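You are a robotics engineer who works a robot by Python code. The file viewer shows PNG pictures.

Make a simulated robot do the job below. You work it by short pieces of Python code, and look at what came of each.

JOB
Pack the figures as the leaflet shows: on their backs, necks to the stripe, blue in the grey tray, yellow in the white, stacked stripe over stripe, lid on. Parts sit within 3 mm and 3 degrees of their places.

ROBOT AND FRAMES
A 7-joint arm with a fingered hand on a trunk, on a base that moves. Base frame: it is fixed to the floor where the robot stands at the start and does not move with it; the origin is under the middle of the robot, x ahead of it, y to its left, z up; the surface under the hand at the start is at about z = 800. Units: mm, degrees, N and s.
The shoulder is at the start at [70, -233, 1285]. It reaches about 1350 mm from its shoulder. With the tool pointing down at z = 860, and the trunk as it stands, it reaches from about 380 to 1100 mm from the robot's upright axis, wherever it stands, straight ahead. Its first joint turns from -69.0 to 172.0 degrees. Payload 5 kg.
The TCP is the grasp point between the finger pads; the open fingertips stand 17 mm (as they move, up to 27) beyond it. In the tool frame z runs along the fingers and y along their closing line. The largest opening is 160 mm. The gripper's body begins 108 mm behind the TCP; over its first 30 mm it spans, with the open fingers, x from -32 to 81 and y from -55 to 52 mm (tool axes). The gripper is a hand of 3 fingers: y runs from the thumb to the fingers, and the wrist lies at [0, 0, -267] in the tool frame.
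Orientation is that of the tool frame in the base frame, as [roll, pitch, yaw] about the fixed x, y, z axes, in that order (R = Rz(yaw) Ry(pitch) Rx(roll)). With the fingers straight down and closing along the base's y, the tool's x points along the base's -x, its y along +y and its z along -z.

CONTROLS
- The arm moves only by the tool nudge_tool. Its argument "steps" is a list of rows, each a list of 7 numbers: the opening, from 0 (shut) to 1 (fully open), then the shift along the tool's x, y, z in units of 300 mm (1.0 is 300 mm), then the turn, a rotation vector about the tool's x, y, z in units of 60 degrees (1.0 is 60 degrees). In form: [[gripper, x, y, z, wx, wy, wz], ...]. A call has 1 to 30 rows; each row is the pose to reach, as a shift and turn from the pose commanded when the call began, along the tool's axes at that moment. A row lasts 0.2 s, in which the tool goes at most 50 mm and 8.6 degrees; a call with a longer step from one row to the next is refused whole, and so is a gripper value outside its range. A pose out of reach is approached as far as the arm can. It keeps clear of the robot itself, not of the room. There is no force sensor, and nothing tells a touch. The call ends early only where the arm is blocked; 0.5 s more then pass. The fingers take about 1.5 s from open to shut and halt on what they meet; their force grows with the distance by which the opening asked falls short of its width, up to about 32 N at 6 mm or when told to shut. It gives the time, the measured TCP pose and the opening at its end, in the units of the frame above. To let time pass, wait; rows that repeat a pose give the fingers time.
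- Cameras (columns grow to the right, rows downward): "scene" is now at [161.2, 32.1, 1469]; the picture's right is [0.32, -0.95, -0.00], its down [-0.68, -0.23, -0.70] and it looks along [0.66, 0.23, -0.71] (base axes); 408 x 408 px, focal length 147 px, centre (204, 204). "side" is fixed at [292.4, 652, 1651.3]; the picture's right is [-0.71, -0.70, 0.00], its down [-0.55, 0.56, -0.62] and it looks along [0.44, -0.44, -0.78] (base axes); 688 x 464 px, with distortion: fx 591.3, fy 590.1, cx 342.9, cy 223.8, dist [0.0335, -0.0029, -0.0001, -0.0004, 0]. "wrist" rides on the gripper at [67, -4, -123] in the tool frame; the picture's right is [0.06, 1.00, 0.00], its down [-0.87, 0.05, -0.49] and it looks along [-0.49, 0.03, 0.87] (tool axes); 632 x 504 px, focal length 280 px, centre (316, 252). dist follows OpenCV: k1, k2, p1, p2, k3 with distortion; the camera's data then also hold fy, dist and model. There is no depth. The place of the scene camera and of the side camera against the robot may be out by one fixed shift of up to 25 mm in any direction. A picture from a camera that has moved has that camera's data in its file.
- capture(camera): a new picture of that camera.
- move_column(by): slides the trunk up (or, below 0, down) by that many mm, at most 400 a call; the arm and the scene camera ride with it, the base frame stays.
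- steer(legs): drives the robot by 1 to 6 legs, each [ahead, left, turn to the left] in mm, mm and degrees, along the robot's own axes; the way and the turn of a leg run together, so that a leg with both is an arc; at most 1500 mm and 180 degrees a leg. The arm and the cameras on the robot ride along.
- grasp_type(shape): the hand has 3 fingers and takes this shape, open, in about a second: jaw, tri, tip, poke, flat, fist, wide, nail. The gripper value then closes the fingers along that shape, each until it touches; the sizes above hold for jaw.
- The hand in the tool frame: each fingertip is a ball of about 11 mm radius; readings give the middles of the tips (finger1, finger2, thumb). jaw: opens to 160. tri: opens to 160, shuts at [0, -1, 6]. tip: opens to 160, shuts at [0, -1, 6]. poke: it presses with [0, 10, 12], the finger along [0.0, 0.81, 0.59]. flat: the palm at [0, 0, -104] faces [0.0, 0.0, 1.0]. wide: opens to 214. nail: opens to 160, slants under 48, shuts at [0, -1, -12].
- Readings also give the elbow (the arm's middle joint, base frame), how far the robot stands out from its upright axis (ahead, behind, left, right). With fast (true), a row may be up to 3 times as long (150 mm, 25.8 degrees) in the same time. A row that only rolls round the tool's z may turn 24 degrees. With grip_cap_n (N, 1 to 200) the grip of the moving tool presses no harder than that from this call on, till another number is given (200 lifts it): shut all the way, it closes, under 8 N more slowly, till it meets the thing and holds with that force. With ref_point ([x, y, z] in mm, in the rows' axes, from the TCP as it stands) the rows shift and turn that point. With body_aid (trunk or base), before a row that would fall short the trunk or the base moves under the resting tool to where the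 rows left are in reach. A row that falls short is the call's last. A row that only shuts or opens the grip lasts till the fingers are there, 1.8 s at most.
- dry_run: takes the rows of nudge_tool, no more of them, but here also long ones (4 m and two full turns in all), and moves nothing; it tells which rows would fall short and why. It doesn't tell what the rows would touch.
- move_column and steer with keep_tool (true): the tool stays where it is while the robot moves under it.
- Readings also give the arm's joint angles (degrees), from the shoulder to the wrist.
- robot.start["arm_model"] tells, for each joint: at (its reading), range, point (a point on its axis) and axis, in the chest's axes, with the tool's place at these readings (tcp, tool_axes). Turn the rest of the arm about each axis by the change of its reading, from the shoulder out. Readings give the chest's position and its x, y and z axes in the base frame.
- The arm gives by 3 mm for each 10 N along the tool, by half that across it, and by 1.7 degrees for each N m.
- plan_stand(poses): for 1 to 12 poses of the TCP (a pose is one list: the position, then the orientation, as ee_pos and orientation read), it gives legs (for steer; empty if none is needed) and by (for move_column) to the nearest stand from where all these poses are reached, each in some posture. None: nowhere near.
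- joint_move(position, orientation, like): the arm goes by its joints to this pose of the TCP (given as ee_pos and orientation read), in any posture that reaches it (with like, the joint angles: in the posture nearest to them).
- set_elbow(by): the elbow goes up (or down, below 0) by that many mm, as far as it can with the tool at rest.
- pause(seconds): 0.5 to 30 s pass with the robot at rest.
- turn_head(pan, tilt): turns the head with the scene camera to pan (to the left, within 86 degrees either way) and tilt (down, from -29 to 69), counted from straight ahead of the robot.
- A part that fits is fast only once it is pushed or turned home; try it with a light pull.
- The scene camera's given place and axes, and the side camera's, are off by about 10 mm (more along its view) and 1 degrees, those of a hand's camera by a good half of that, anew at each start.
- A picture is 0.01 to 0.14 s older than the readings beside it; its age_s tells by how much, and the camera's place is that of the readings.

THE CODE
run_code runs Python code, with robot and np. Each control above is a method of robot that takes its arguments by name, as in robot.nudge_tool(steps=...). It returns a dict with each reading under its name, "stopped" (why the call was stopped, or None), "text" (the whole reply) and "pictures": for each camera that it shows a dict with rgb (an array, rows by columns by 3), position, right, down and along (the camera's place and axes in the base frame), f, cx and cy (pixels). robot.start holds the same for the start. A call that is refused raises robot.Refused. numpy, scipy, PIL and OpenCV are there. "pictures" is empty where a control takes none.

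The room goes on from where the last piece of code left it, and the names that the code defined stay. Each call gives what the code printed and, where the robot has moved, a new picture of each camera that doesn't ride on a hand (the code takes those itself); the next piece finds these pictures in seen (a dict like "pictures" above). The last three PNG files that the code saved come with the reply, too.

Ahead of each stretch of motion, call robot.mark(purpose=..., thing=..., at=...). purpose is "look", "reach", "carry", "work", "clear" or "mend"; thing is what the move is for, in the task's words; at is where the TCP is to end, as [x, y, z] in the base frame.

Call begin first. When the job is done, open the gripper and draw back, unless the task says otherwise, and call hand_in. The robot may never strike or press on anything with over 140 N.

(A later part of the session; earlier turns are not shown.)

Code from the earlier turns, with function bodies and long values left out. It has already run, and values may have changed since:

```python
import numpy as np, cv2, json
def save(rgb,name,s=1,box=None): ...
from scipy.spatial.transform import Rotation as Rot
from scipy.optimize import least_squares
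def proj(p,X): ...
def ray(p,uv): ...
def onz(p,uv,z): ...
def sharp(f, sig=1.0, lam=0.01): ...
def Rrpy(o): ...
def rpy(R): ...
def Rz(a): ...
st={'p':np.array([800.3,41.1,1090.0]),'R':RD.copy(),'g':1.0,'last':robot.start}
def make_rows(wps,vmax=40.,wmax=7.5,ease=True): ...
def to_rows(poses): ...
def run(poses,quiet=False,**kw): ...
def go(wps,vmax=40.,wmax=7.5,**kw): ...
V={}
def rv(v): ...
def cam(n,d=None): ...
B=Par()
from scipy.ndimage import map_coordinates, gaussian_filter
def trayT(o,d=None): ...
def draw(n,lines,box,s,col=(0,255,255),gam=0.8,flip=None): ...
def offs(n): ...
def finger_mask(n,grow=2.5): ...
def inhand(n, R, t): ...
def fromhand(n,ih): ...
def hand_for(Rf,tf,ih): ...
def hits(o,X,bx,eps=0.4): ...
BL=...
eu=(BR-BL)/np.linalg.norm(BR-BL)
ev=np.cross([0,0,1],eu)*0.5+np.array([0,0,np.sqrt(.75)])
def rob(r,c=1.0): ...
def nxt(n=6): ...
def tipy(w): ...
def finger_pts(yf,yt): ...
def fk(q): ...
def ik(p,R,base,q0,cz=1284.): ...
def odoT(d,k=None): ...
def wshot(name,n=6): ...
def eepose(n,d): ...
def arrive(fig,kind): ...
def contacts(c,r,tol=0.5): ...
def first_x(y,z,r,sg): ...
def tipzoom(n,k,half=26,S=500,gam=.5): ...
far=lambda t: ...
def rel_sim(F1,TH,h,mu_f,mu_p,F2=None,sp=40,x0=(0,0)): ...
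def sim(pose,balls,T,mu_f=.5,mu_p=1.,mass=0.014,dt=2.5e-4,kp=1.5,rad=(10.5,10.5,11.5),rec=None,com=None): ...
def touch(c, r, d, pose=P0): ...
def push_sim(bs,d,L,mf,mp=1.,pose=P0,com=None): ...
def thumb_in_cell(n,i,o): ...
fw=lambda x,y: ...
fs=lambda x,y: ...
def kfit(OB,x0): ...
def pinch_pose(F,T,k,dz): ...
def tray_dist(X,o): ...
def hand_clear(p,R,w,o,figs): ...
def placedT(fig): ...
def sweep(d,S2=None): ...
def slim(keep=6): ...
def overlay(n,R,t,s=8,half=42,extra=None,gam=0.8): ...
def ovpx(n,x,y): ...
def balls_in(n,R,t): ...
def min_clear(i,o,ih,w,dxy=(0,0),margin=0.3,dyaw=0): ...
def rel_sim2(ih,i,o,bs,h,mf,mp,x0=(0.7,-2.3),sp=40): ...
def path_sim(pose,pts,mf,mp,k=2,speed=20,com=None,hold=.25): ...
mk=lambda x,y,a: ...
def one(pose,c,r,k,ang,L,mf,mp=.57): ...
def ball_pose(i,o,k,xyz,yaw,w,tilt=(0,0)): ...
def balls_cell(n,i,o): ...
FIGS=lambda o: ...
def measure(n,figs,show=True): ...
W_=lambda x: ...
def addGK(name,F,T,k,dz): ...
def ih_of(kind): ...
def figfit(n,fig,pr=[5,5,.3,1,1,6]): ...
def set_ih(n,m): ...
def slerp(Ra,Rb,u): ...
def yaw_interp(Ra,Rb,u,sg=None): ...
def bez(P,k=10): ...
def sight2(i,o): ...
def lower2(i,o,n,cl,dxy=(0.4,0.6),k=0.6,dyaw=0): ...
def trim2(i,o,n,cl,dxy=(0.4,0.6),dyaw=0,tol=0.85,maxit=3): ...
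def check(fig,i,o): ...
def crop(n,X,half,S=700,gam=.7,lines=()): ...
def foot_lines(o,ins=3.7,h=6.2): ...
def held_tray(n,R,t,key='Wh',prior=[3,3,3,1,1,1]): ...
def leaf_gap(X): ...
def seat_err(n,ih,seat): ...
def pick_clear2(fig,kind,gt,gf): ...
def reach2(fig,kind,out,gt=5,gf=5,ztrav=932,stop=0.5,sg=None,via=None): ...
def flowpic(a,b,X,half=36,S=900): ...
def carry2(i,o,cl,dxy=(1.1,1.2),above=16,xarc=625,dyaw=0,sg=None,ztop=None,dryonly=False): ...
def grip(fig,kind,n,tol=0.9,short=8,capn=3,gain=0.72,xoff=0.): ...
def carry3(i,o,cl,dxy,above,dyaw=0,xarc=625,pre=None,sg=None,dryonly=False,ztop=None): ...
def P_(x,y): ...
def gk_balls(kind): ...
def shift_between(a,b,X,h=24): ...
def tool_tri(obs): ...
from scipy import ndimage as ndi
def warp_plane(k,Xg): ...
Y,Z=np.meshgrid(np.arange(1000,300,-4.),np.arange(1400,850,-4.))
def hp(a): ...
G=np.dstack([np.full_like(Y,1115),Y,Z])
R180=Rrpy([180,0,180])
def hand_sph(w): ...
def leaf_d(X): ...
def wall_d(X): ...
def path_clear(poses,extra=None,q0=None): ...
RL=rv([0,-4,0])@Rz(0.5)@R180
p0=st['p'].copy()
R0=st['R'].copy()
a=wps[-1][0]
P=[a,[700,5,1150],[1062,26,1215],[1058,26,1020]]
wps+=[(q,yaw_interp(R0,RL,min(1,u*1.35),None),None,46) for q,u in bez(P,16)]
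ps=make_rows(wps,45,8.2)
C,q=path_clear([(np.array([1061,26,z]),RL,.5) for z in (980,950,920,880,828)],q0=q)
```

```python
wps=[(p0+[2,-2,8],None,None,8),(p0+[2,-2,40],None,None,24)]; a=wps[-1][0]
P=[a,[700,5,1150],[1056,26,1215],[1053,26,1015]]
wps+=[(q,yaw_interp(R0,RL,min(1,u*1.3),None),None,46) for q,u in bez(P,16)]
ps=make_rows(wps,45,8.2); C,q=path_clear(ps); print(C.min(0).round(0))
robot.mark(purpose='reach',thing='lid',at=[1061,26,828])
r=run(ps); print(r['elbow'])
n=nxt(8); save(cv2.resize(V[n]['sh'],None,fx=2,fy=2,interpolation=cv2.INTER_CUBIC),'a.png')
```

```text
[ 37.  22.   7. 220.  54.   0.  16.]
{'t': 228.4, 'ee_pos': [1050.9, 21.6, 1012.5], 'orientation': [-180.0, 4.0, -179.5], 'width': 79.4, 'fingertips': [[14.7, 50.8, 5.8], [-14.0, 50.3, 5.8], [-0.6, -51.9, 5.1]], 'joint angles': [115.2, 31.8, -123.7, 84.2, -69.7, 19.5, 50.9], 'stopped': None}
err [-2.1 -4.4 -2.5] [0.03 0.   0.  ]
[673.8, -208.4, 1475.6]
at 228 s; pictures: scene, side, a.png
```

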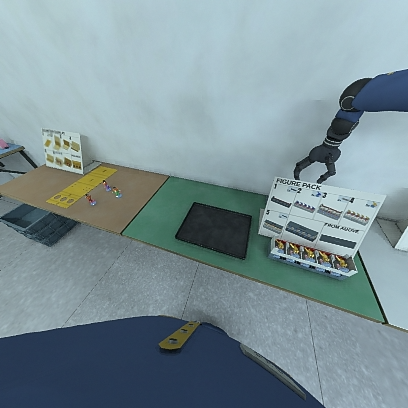

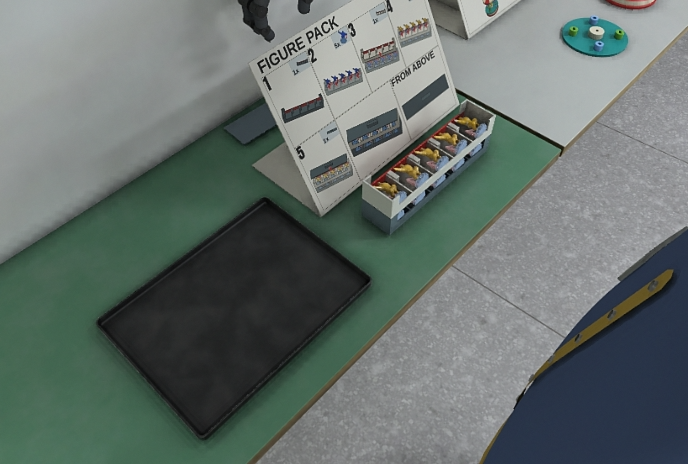

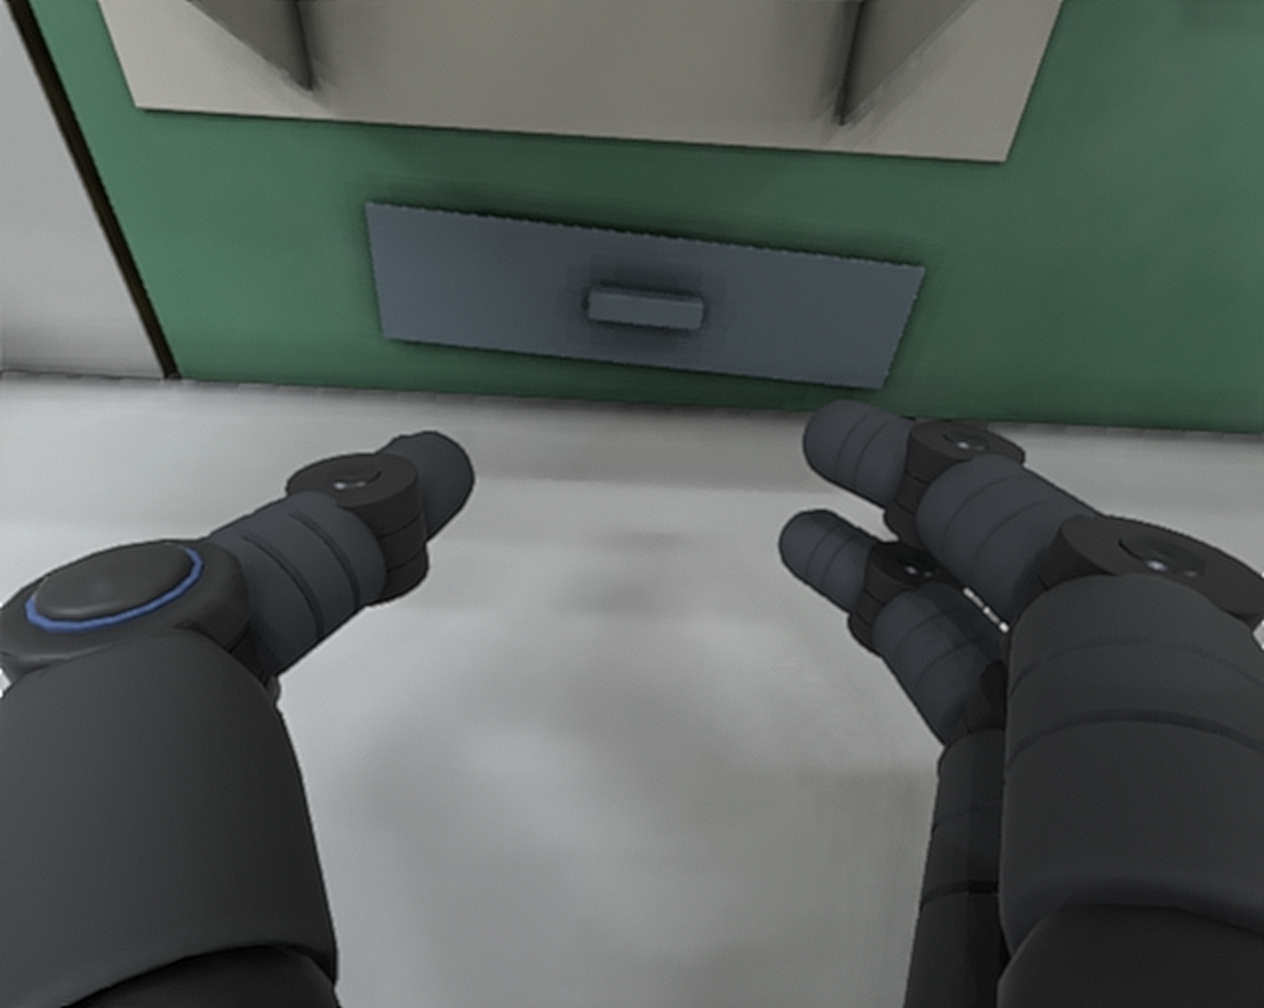

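```python
c=cam(n); px=np.array([[366,202],[925,266],[882,388],[384,337]])/2
for z in (806,808,810):
    X=onz(c,px,z); print(z,X.round(1).tolist(),np.linalg.norm(X-np.roll(X,1,0),axis=1).round(1),X.mean(0).round(1))
print(onz(c,np.array([[311,90],[843,124],[137,107],[1005,161],[180,378],[1200,431]])/2,805).round(0))
ctr=onz(c,px,808).mean(0)
save(crop(n,ctr+[0,0,10],45,1000,.6),'a.png')
save(np.hstack([crop(n,X_,14,400,.6) for X_ in onz(c,px,808)]),'b.png')
```

```text
806 [[1016.5, -118.2, 806.0], [1025.8, 175.5, 806.0], [1095.0, 174.3, 806.0], [1085.6, -120.9, 806.0]] [ 69.1 293.9  69.2 295.4] [1055.7   27.7  806. ]
808 [[1016.3, -117.4, 808.0], [1025.5, 174.5, 808.0], [1094.3, 173.4, 808.0], [1085.0, -120.1, 808.0]] [ 68.7 292.1  68.8 293.6] [1055.3   27.6  808. ]
810 [[1016.1, -116.6, 810.0], [1025.2, 173.5, 810.0], [1093.6, 172.4, 810.0], [1084.3, -119.2, 810.0]] [ 68.3 290.2  68.3 291.7] [1054.8   27.5  810. ]
[[ 972. -135.  805.]
 [ 967.  115.  805.]
 [ 984. -219.  805.]
 [ 976.  198.  805.]
 [1120. -249.  805.]
 [1109.  384.  805.]]
at 228 s; pictures: a.png, b.png
```

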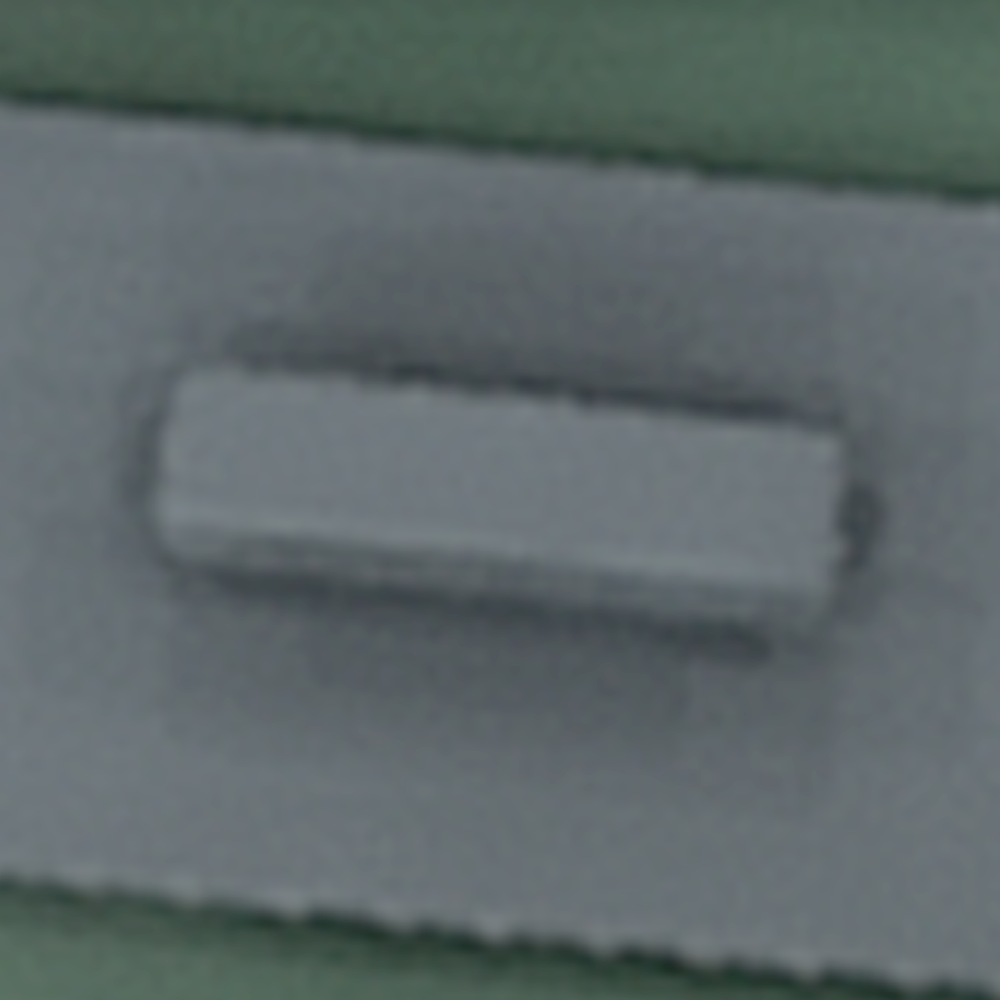

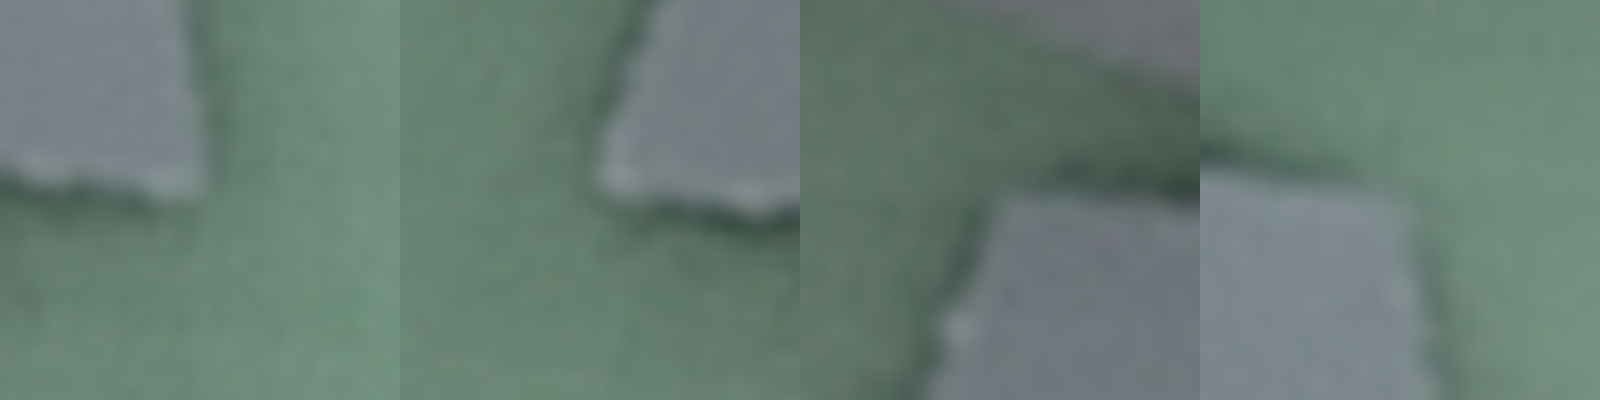

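```python
crop(n,ctr+[0,0,10],45,1000,.6)
hp_=np.array([ovpx(n,*q) for q in ((175,370),(845,432),(838,585),(160,520))])
for z in (818,822,826,830):
    X=onz(c,hp_,z); print(z,X.mean(0).round(1),np.linalg.norm(X-np.roll(X,1,0),axis=1).round(1))
LID=dict(t=np.array([1055.4,27.6,808.]),yaw=-1.8)
RL=rv([0,-3.5,0])@Rz(-1.8)@R180
C,q=path_clear([(np.array([1056,28,z]),RL,.5) for z in (1000,980,950,920,880,828)]); print(C.round(0),q.round(0))
```

```text
818 [1057.4   27.5  818. ] [13.4 61.6 13.4 60.9]
822 [1056.4   27.3  822. ] [13.2 60.8 13.3 60.1]
826 [1055.3   27.2  826. ] [13.  60.  13.1 59.3]
830 [1054.3   27.   830. ] [12.9 59.2 12.9 58.5]
[[ 49.  18. 315. 229.  48.   0.  18.]
 [ 33.  18. 310. 211.  46.   0.  19.]
 [ 18.  18. 297. 184.  44.   0.  19.]
 [ 17.  18. 280. 157.  41.   0.  20.]
 [ 35.  18. 258. 123.  38.   0.  21.]
 [ 51.  18. 238.  81.  35.   0.  22.]] [ 100.   29. -123.   78.  -62.   12.   52.]
at 228 s; pictures: none, as the robot has not moved
```

```python
dp,dR=offs(n); print(dp)
Rl=Rz(LID['yaw']); pg=LID['t']+Rl@[-.3,-2.4,21.5]
wps=[([1059+dp[0]*.5,26+dp[1]*.5,985],RL,None,30),([1059+dp[0]*.5,26+dp[1]*.5,900],RL,None,34),(pg+dp*.5+[0,0,24],RL,None,24)]
ps=make_rows(wps); C,q=path_clear(ps); print(C.min(0).round(0))
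r=run(ps); print(r['elbow'])
n=nxt(8); save(cv2.resize(V[n]['sh'],None,fx=2,fy=2,interpolation=cv2.INTER_CUBIC),'a.png')
```

```text
[1.09 4.32 1.86]
[ 21.  14. 247. 102.  37.   0.  18.]
{'t': 230.3, 'ee_pos': [1056.6, 26.2, 854.8], 'orientation': [179.7, 3.4, 178.0], 'width': 79.4, 'fingertips': [[14.7, 50.8, 5.8], [-14.0, 50.3, 5.8], [-0.6, -51.9, 5.1]], 'joint angles': [104.4, 30.8, -125.2, 81.8, -61.8, 13.0, 54.0], 'stopped': None}
err [ 1.03 -1.17  0.37] [ 0.19  0.09 -0.19]
[702.8, -199.7, 1387.1]
at 230 s; pictures: scene, side, a.png
```

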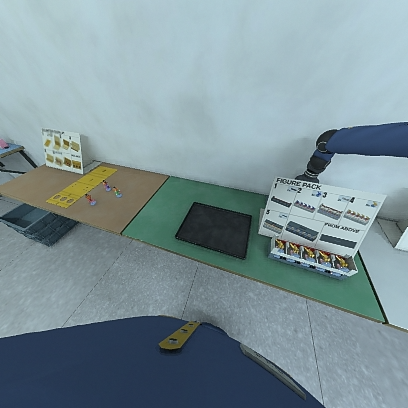

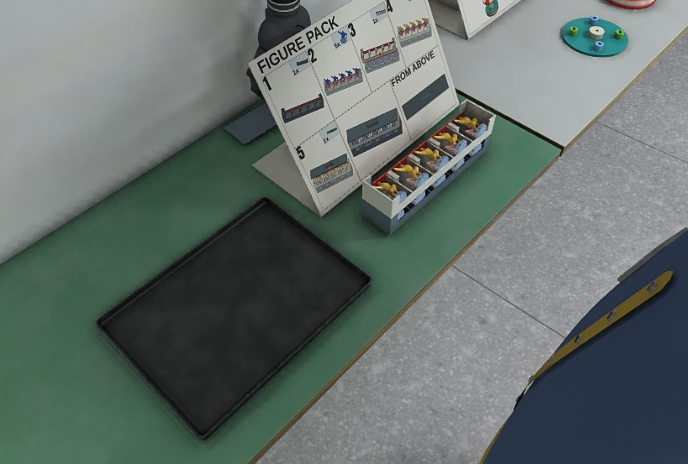

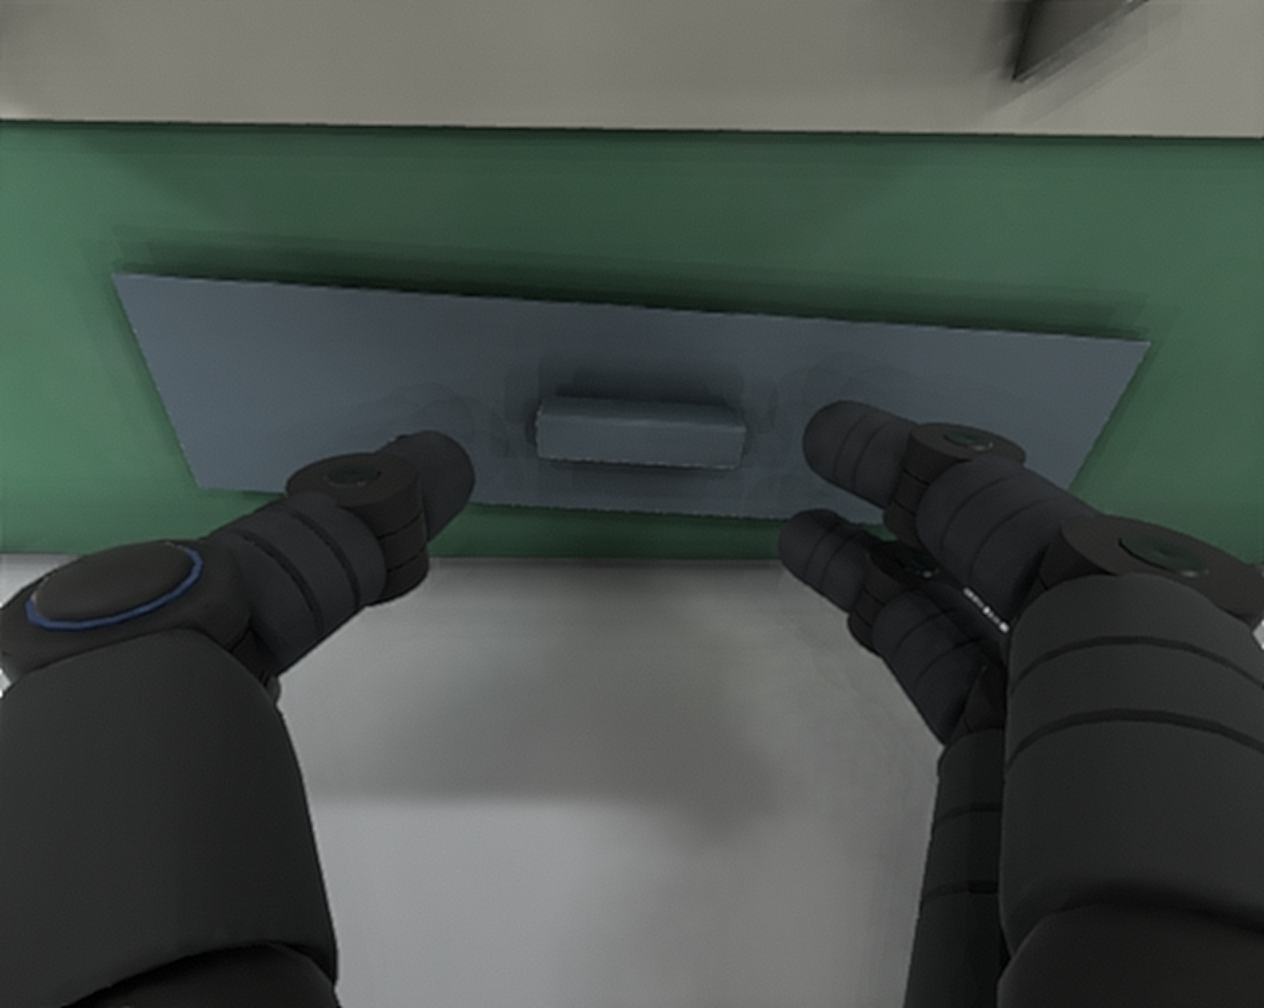

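```python
c=cam(n); px=np.array([[114,273],[1151,342],[199,488]])/2
for z in (807,808,809): X=onz(c,px,z); print(z,X.round(1).tolist(),np.linalg.norm(X[0]-X[1]).round(1),np.linalg.norm(X[0]-X[2]).round(1))
save(crop(n,LID['t']+[0,0,10],42,1000,.6),'a.png')
```

```text
807 [[1017.7, -116.8, 807.0], [1028.3, 176.4, 807.0], [1086.3, -120.4, 807.0]] 293.4 68.7
808 [[1017.5, -115.9, 808.0], [1028.0, 175.5, 808.0], [1085.7, -119.5, 808.0]] 291.6 68.3
809 [[1017.3, -115.0, 809.0], [1027.8, 174.6, 809.0], [1085.1, -118.6, 809.0]] 289.8 67.9
at 230 s; pictures: a.png
```

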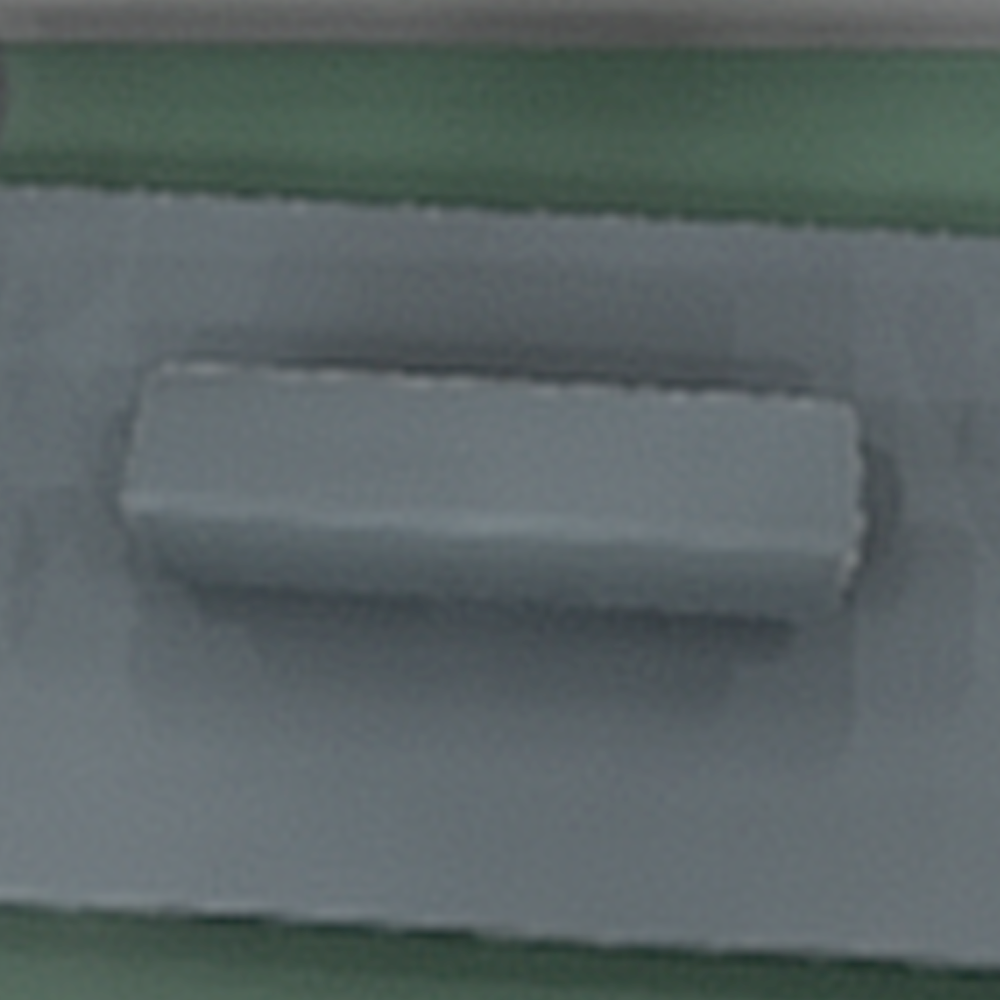

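```python
LW,LL=34.24,146.16; HD=dict(h=17.,w=6.3,l=30.)
def lid_segs(t_near=2.5):
    w,l,h=HD['w'],HD['l'],HD['h']
    return np.array([[[-LW,-LL,-t_near],[-LW,LL,-t_near]],[[LW,-LL,0],[LW,LL,0]],[[-LW,-LL,0],[LW,-LL,0]],[[-LW,LL,0],[LW,LL,0]],
      [[w,-l,h],[w,l,h]],[[-w,-l,h],[w,-l,h]],[[-w,l,h],[w,l,h]]],float)
def lid_lines(R,t,tn=2.5):
    w,l,h=HD['w'],HD['l'],HD['h']; rect=lambda a,b,z:np.array([[-a,-b,z],[a,-b,z],[a,b,z],[-a,b,z],[-a,-b,z]])
    return [x@R.T+t for x in (rect(LW,LL,0),np.array([[-LW,-LL,-tn],[-LW,LL,-tn]]),rect(w,l,h),np.array([[-w,-l,0],[-w,l,0]]))]
def lid_fit(n,R,t,prior=(3,3,3,1,1,1),use=(0,1,2,3),rngs=(5,2.5,1.5),verbose=True,tn=2.5):
    c=cam(n); img=V[n].setdefault('eg',sharp(V[n]['rgbf'],0.7,0.03).astype(np.float32)); sg=lid_segs(tn); R0,t0=R.copy(),t.copy(); x=np.zeros(6); Xl=[];Dl=[];I=[]
    for i in use:
        a,b=sg[i]; k=int(np.linalg.norm(b-a)/3); u=(np.arange(k)+.5)/k; u=u[(u*k>.8)&(u*k<k-.8)]; Xl+=list(a+(b-a)*u[:,None]); Dl+=[(b-a)/np.linalg.norm(b-a)]*len(u); I+=[i]*len(u)
    Xl,Dl,I=np.array(Xl),np.array(Dl),np.array(I); P=lambda x:(rv(x[3:])@R0,t0+x[:3])
    for rg in rngs:
        R,t=P(x); X=Xl@R.T+t; uv=proj(c,X); ok=(uv>8).all(1)&(uv[:,0]<624)&(uv[:,1]<496)&(finger_mask(n,3)(uv)>0)
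        if 1 in use: ok&=~((I==1)&hits(R.T@(c['position']-t),Xl,np.array([[[-HD['w']-2,-HD['l']-3,0],[HD['w']+2,HD['l']+3,HD['h']+2]]])))
        tg=proj(c,X+Dl@R.T)-uv; tg/=np.linalg.norm(tg,axis=1,keepdims=True); nr=np.c_[-tg[:,1],tg[:,0]]; ss=np.arange(-rg-.5,rg+.51,.25); prof=0
        for a in(-1.5,-.5,.5,1.5):
            q=uv[:,None]+nr[:,None]*ss[None,:,None]+tg[:,None]*a-.5; prof=prof+np.stack([map_coordinates(img[...,k],[q[...,1],q[...,0]],order=3,prefilter=False) for k in range(3)],-1)/4
        g=np.linalg.norm(prof[:,4:]-prof[:,:-4],axis=-1); s2=ss[2:-2]; k=(g*np.exp(-s2**2/(2*rg**2))).argmax(1); ar=np.arange(len(k)); ok&=(k>0)&(k<len(s2)-1)&(g[ar,k]>3); k=np.clip(k,1,len(s2)-2)
        a,b,cc=g[ar,k-1],g[ar,k],g[ar,k+1]; s=s2[k]+np.clip(.125*(a-cc)/np.minimum(a-2*b+cc,-1e-6),-.25,.25); m=uv+nr*s[:,None]
        def f(x):
            R,t=P(x); e=((proj(c,Xl[ok]@R.T+t)-m[ok])*nr[ok]).sum(1); return np.r_[rob(e,.6),x/np.array(prior)]
        x=least_squares(f,x).x
    R,t=P(x); e=((proj(c,Xl@R.T+t)-m)*nr).sum(1)
    if verbose: print(n,'lid',t.round(2),rpy(R).round(2),{int(i):(int((ok&(I==i)).sum()),round(float(np.median(e[ok&(I==i)])),2) if (ok&(I==i)).any() else None) for i in use},'med %.2f'%np.median(np.abs(e[ok])))
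    return R,t
for k in ('w147',n): Rl,tl_=lid_fit(k,Rz(-1.9),np.array([1056.3,28,808.3]),prior=(3,3,2,.15,.15,1))
crop(n,LID['t']+[0,0,10],42,1000,.6); hp_=np.array([ovpx(n,*q) for q in ((155,362),(853,402),(865,548),(122,505))])
for z in (12,14,16,18):
    X=(onz(c,hp_,tl_[2]+z)-tl_)@Rl; print(z,X.mean(0).round(1),np.linalg.norm(X-np.roll(X,1,0),axis=1).round(1))
print(((onz(c,np.array([ovpx(n,150,583),ovpx(n,835,622)]),tl_[2])-tl_)@Rl).round(1))
```

```text
w147 lid [1055.68   27.52  809.27] [ 0.02  0.03 -1.9 ] {0: (95, -0.06), 1: (92, 0.08), 2: (20, -0.08), 3: (20, 0.06)} med 0.09
w148 lid [1057.32   27.97  808.23] [ 0.01  0.13 -2.02] {0: (95, -0.1), 1: (34, 0.72), 2: (20, -0.13), 3: (10, 0.25)} med 0.25
12 [ 1.3  0.  12. ] [13.6 60.1 13.5 61.2]
14 [ 0.3 -0.1 14. ] [13.4 59.3 13.3 60.4]
16 [-0.7 -0.2 16. ] [13.2 58.5 13.1 59.6]
18 [-1.7 -0.3 18. ] [13.1 57.7 12.9 58.8]
[[ -7.2  29.9  -0. ]
 [ -7.  -29.7  -0. ]]
at 230 s; pictures: none, as the robot has not moved
```

```python
HD.update(h=14.2,w=6.8,l=30.)
RG0=rv([1.2,0,0])@rv([0,-1.5,0])@R180; PG0=np.array([-.2,-1.9,21.1])
yf,yt=tipy(57); fp=finger_pts(yf,yt); X=fp[:,:3]@RG0.T+PG0; print([(X[fp[:,4]==k,2]-fp[fp[:,4]==k,3]).min().round(2) for k in range(3)],X[[0,14,28]].round(1))
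Rl=Rz(rpy(Rl)[2]); pg=tl_+Rl@PG0; Rg=Rl@RG0; dp,dR=offs(n); print(pg,dp)
C,q=path_clear([(pg,Rg,70/160)]); print(C.round(0))
r=go([(pg+dp*.6+[0,0,12],dR@Rg,73/160,10),(pg+dp*.6+[0,0,2.2],dR@Rg,70/160,6)])
n=nxt(8); Rl,tl_=lid_fit(n,Rl,tl_,prior=(3,3,2,.15,.15,1),use=(0,2,3,4,5,6)); te,Re=eepose(n,B.v); print((te-tl_)@Rl,np.degrees(Rot.from_matrix(Re@(Rl@RG0).T).as_rotvec()),balls_in(n,Rl,tl_))
save(draw(n,lid_lines(Rl,tl_),(0,110,632,340),2,flip=False,gam=.7),'a.png')
```

```text
[np.float64(0.21), np.float64(1.0), np.float64(0.85)] [[-15.   37.3  15.5]
 [ 15.   37.3  16.3]
 [ -0.1 -41.8  15.8]]
[1057.06   26.08  829.33] [-0.71  0.98 -0.16]
[[ 53.  12. 244.  87.  25.   0.  22.]]
{'t': 231.6, 'ee_pos': [1059.4, 25.8, 831.2], 'orientation': [179.0, 1.4, 178.1], 'width': 69.8, 'fingertips': [[14.4, 45.7, 6.0], [-15.1, 44.2, 7.0], [-0.3, -47.3, 4.3]], 'joint angles': [102.2, 29.9, -125.2, 78.6, -61.6, 15.0, 52.2], 'stopped': None}
err [ 2.77 -0.87 -0.23] [-0.05  0.13 -0.02]
w149 lid [1057.55   28.16  808.95] [-0.03 -0.02 -1.95] {0: (95, 0.02), 2: (18, 0.07), 3: (9, -0.09), 4: (18, -0.18), 5: (2, -0.19), 6: (2, 0.47)} med 0.20
[ 1.58 -1.85 21.72] [-0.17  0.14  0.08] [[-13.3, 43.7, 16.0], [16.7, 43.8, 16.7], [1.8, -48.2, 16.3]]
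at 232 s; pictures: scene, side, a.png
```

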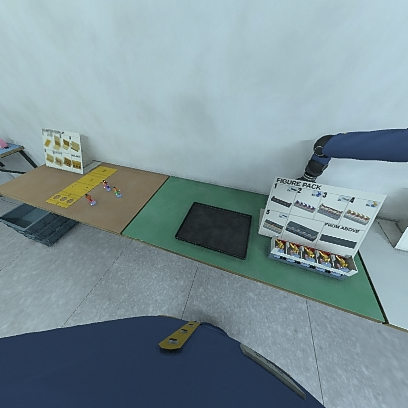

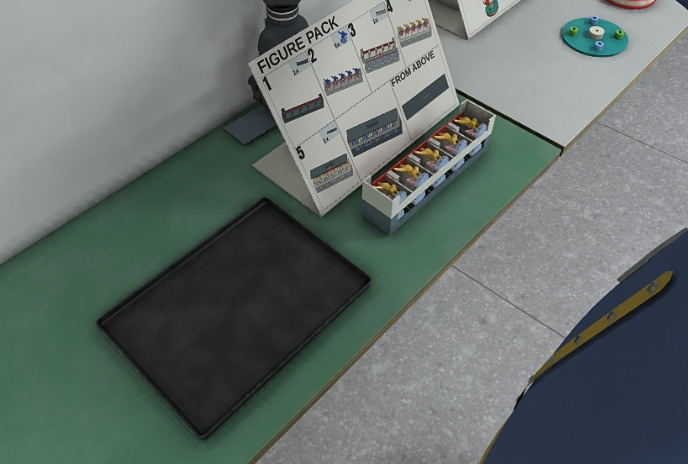

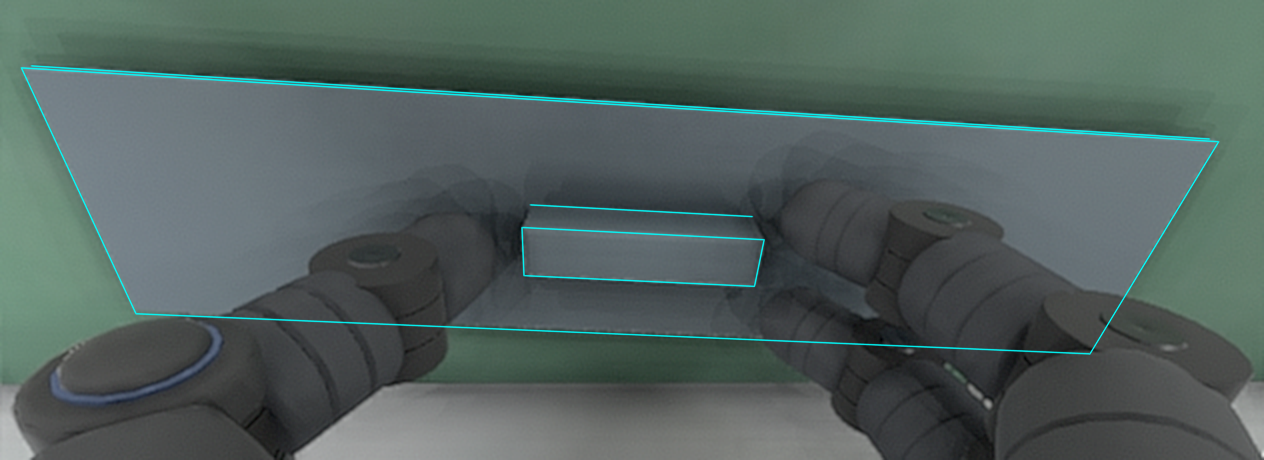

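```python
p1=st['p']+[-1.4,0,-.6]
r=run([(p1,st['R'].copy(),st['g'])],quiet=True)
n=nxt(6); Rl,tl_=lid_fit(n,Rl,tl_,prior=(3,3,2,.15,.15,1),use=(0,2,3,4)); te,Re=eepose(n,B.v); e=(te-tl_)@Rl-PG0; print(e,balls_in(n,Rl,tl_))
if abs(e[0])<1.3 and e[2]<.8:
    r=run([(p1,st['R'].copy(),48/160)],grip_cap_n=6)
    n=nxt(8); Rl,tl_=lid_fit(n,Rl,tl_,prior=(3,3,2,1,1,2),use=(0,2,3,4)); te,Re=eepose(n,B.v); print((te-tl_)@Rl,balls_in(n,Rl,tl_))
save(draw(n,lid_lines(Rl,tl_),(0,110,632,340),2,flip=False,gam=.6),'a.png'); save(crop(n,tl_+[0,0,12],62,1100,.55),'b.png')
```

```text
w150 lid [1056.93   28.25  808.82] [-0.03 -0.03 -1.91] {0: (95, 0.04), 2: (17, 0.03), 3: (8, -0.09), 4: (18, -0.3)} med 0.22
[-0.87  0.36  0.16] [[-15.9, 44.2, 15.4], [14.1, 44.2, 16.2], [-0.9, -48.0, 15.9]]
{'t': 233.5, 'ee_pos': [1055.5, 27.4, 829.5], 'orientation': [179.0, 1.3, 178.1], 'width': 52.9, 'fingertips': [[15.9, 36.6, 6.3], [-15.5, 36.3, 7.4], [-0.2, -37.2, 4.6]], 'joint angles': [102.1, 30.1, -125.1, 79.1, -61.5, 14.7, 52.5], 'stopped': None}
err [ 0.27  0.73 -1.33] [-0.05  0.23 -0.02]
w151 lid [1056.62   29.36  808.75] [ 0.04 -0.06 -1.75] {0: (95, 0.01), 2: (18, 0.06), 3: (9, -0.06), 4: (16, -0.21)} med 0.20
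[-0.95 -2.51 21.03] [[-15.7, 34.7, 15.1], [14.3, 34.6, 15.8], [-0.9, -40.4, 15.8]]
at 234 s; pictures: scene, side, a.png, b.png
```

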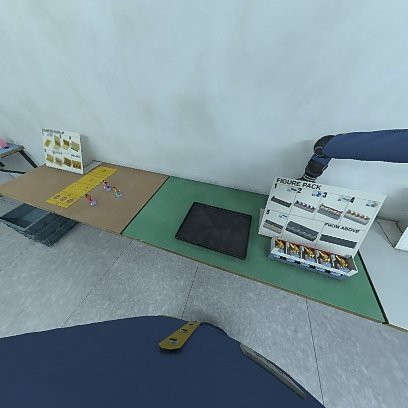

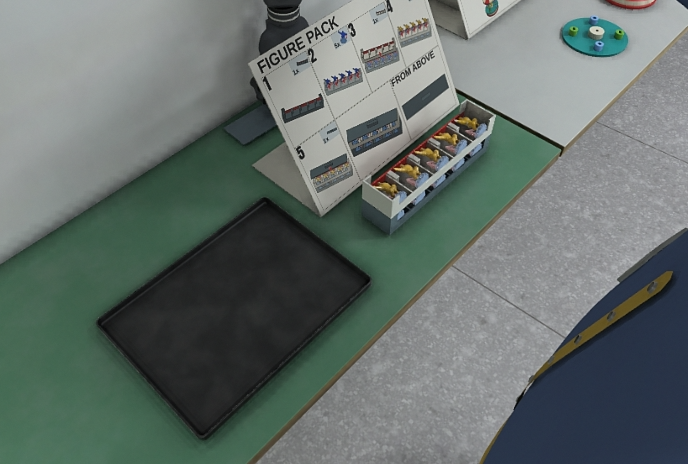

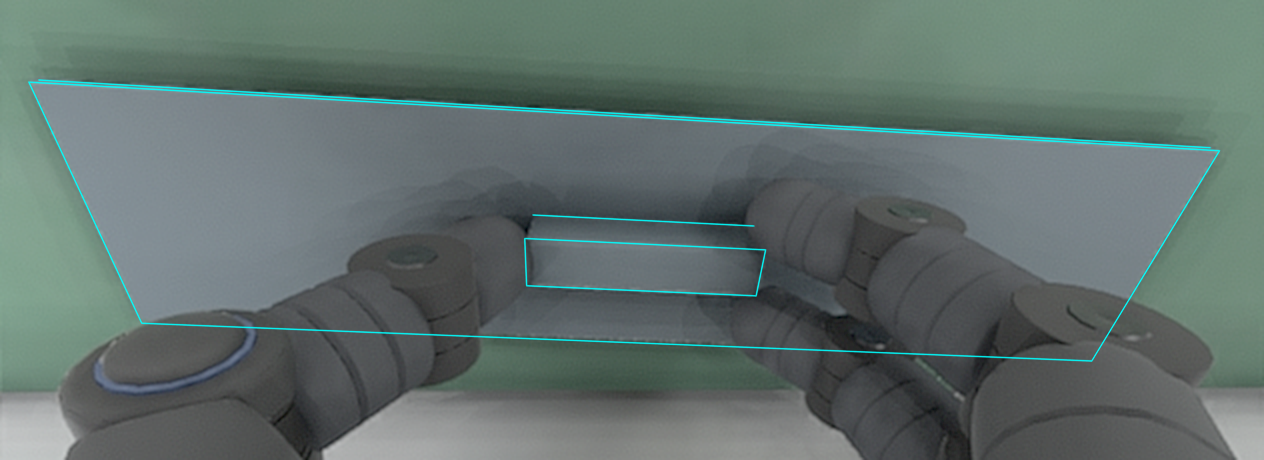

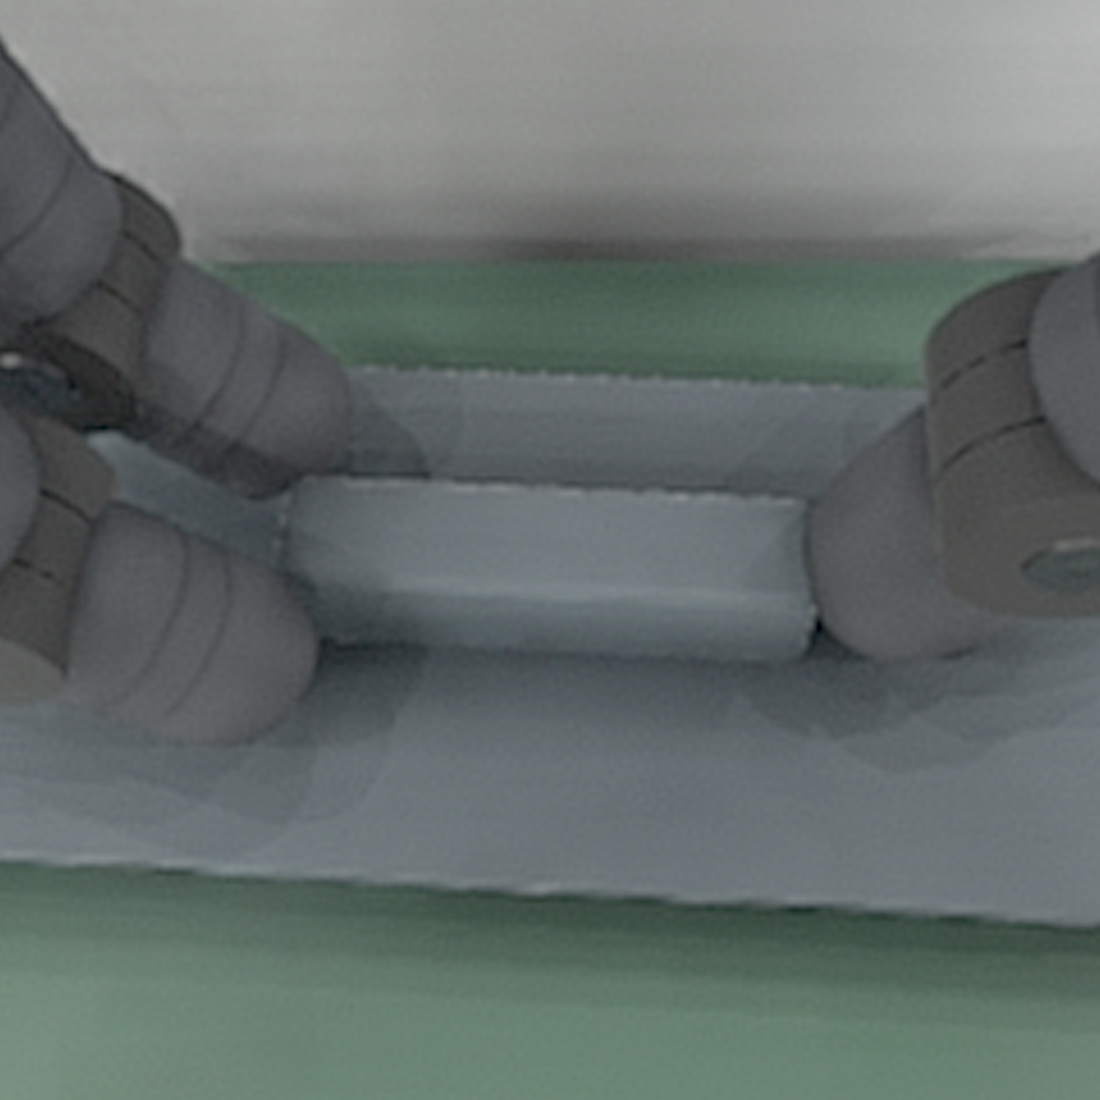

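```python
LH0=inhand(n,Rl,tl_); print(LH0[1],rpy(R180@LH0[0]))
robot.mark(purpose='carry',thing='lid',at=[700.5,-5,923])
p0=st['p'].copy(); r=go([(p0+[0,0,13],None,None,5)])
def lid_hand(n,ih,**kw):
    R,t=lid_fit(n,*fromhand(n,ih),prior=(3,3,3,2,2,2),use=(0,2,3,4),**kw); h=inhand(n,R,t); print('  in hand',h[1].round(2),rpy(R180@h[0]).round(2),V[n]['width']); return h
n=nxt(8); LH=lid_hand(n,LH0)
save(draw(n,lid_lines(*fromhand(n,LH)),(0,110,632,340),2,flip=False,gam=.6),'a.png')
```

```text
[-0.45  2.17 21.08] [-0.92  1.33  0.12]
{'t': 234.6, 'ee_pos': [1055.2, 25.7, 843.3], 'orientation': [179.0, 1.5, 178.0], 'width': 52.4, 'fingertips': [[15.9, 36.6, 6.3], [-15.5, 36.3, 7.4], [-0.2, -37.2, 4.6]], 'joint angles': [103.0, 30.5, -124.7, 79.6, -62.4, 15.0, 52.4], 'stopped': None}
err [-0.03 -0.97 -0.53] [-0.06  0.03 -0.12]
w152 lid [1056.11   30.44  822.62] [-0.47  0.02 -1.85] {0: (95, 0.13), 2: (18, 0.09), 3: (9, -0.09), 4: (16, -0.72)} med 0.29
  in hand [ 0.    3.89 21.02] [-1.48  1.53  0.09] 52.4
at 235 s; pictures: scene, side, a.png
```

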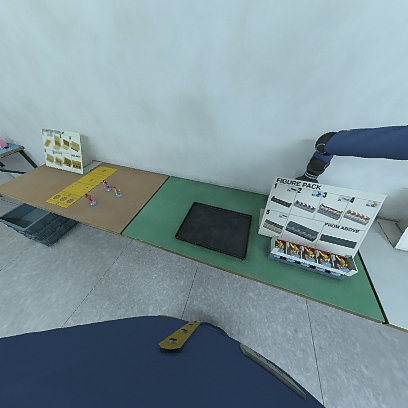

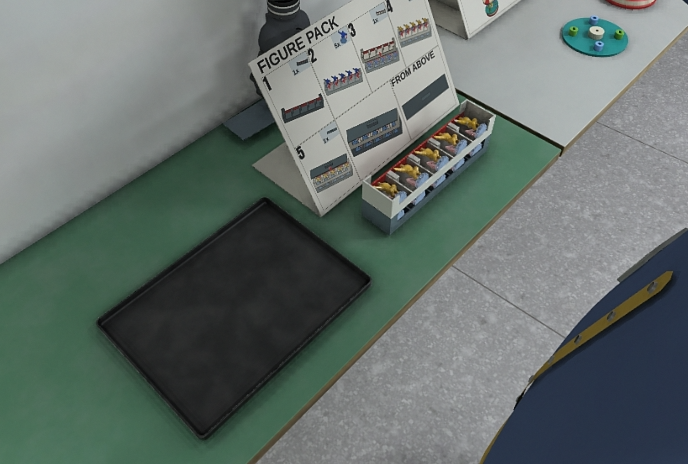

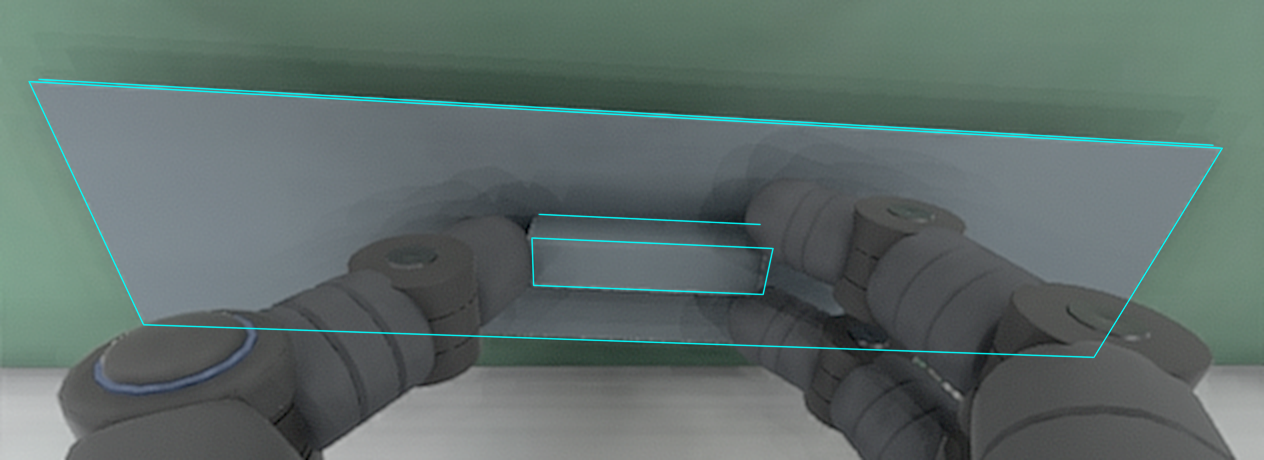

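```python
save(np.dstack([cv2.cvtColor(V[k]['sh'],cv2.COLOR_RGB2GRAY)[110:340].astype(float)**1.0*2 for k in('w151','w152','w152')]).clip(0,255).astype(np.uint8).repeat(2,0).repeat(2,1),'b.png')
for tn in (0,1.2,2.5):
    for k,t0 in (('w147',[1055.7,27.5,809]),('w148',[1057,28,808.5])): lid_fit(k,Rz(-1.9),np.array(t0,float),prior=(3,3,2,.15,.15,1),tn=tn)
LH=(Rot.from_rotvec(Rot.from_matrix(LH[0]@LH0[0].T).as_rotvec()*.3).as_matrix()@LH0[0],LH0[1]+[.2,.1,0])
Rw,tw=trayT('W'); print(tw,rpy(Rw),B.v['tray'])
EX=np.array([[x,y,z] for x in(-LW,LW) for y in np.linspace(-LL,LL,7) for z in(0,-9)])@LH[0].T+LH[1]
seat=(Rw,tw+[0,0,46.4+2.8]); ph,Rh=hand_for(*seat,LH); print(ph,rpy(Rh))
p0=st['p'].copy(); R0=st['R'].copy()
wps=[(p0+[0,0,60],None,None,30),([1055,26,1020],None,None,40)]
P=[np.array([1055,26,1020.]),[1055,26,1215],[700,-3,1215],ph+[0,0,70]]
wps+=[(q,yaw_interp(R0,Rh,u,None),None,42) for q,u in bez(P,18)]+[(ph+[0,0,24],Rh,None,22)]
ps=make_rows(wps,45,8.2); C,q=path_clear(ps,EX)
for (p,R,g),c in zip(ps,C): print(p.round(0),c.round(0))
print(robot.dry_run(steps=to_rows(ps[:30]))['text'])
```

```text
w147 lid [1055.4    27.55  809.61] [ 0.01 -0.02 -1.9 ] {0: (95, 0.04), 1: (92, -0.05), 2: (20, 0.05), 3: (20, -0.09)} med 0.09
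w148 lid [1056.74   28.04  808.32] [ 0.    0.05 -2.03] {0: (95, -0.05), 1: (34, 0.13), 2: (20, -0.05), 3: (10, 0.12)} med 0.15
w147 lid [1055.53   27.54  809.46] [ 0.02  0.01 -1.9 ] {0: (95, -0.01), 1: (92, 0.01), 2: (20, -0.01), 3: (20, -0.02)} med 0.07
w148 lid [1057.01   28.    808.25] [ 0.01  0.11 -2.03] {0: (95, -0.09), 1: (34, 0.36), 2: (20, -0.12), 3: (10, 0.23)} med 0.21
w147 lid [1055.67   27.52  809.29] [ 0.02  0.03 -1.9 ] {0: (95, -0.06), 1: (92, 0.08), 2: (20, -0.07), 3: (20, 0.06)} med 0.09
w148 lid [1057.32   27.97  808.23] [ 0.01  0.13 -2.02] {0: (95, -0.09), 1: (34, 0.72), 2: (20, -0.13), 3: (10, 0.25)} med 0.25
[700.71  -3.09 852.57] [0.   0.   0.27] [146.16  34.24  45.88  18.25   3.13  18.84  22.05   9.4   20.5 ]
[699.96  -5.77 922.79] [ 178.91    1.39 -179.87]
[1055.   27.  859.] [ 48.  14. 253. 109.  29.   0.  21.  41.  18. 282.]
[1055.   27.  888.] [ 33.  14. 267. 133.  31.   0.  20.  61.  18. 282.]
[1055.   27.  922.] [ 20.  14. 285. 162.  34.   0.  20.  91.  19. 282.]
[1055.   26.  961.] [ 26.  14. 307. 196.  37.   0.  19. 127.  19. 284.]
[1055.   26. 1001.] [ 53.  14. 317. 231.  40.   0.  18. 107.  19. 291.]
[1053.   26. 1041.] [ 84.  16. 329. 267.  45.   0.  17.  85.  21. 302.]
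[1041.   25. 1080.] [ 76.  28. 336. 301.  59.   0.  16.  60.  33. 309.]
[1017.   23. 1113.] [ 62.  52. 334. 329.  85.   0.  15.  40.  57. 307.]
[ 985.   20. 1138.] [ 56.  84. 326. 352. 119.   0.  15.  39.  90. 299.]
[ 947.   17. 1154.] [ 62. 122. 312. 370. 158.   0.  15.  55. 129. 286.]
[ 907.   14. 1162.] [ 71. 162. 296. 384. 199.   0.  15.  61. 169. 270.]
[ 866.   10. 1162.] [ 85. 204. 278. 393. 240.   0.  15.  67. 211. 252.]
[ 826.    7. 1154.] [108. 244. 259. 399. 280.   0.  14.  88. 252. 233.]
[ 787.    3. 1139.] [133. 282. 238. 401. 316.   0.  14. 114. 290. 212.]
[ 754.    0. 1116.] [151. 316. 215. 396. 347.   0.  14. 131. 324. 188.]
[ 726.   -2. 1086.] [159. 343. 188. 384. 370.   0.  14. 140. 352. 157.]
[ 709.   -4. 1048.] [156. 360. 155. 362. 380.   0.  12. 137. 370. 120.]
[ 701.   -5. 1008.] [142. 368. 115. 333. 381.   0.  10. 124. 378.  80.]
[700.  -6. 979.] [129. 370.  86. 310. 377.   0.  10. 111. 380.  51.]
[700.  -6. 958.] [118. 370.  64. 292. 373.   0.  11. 100. 380.  29.]
[700.  -6. 947.] [113. 370.  54. 284. 371.   0.  11.  95. 380.  18.]
every row is in reach
fingertips at the last pose, as now bent (base frame): [[685.0, 31.0, 941.0], [715.0, 31.0, 941.0], [700.0, -43.0, 940.0]]
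at 235 s; pictures: scene, side, b.png
```

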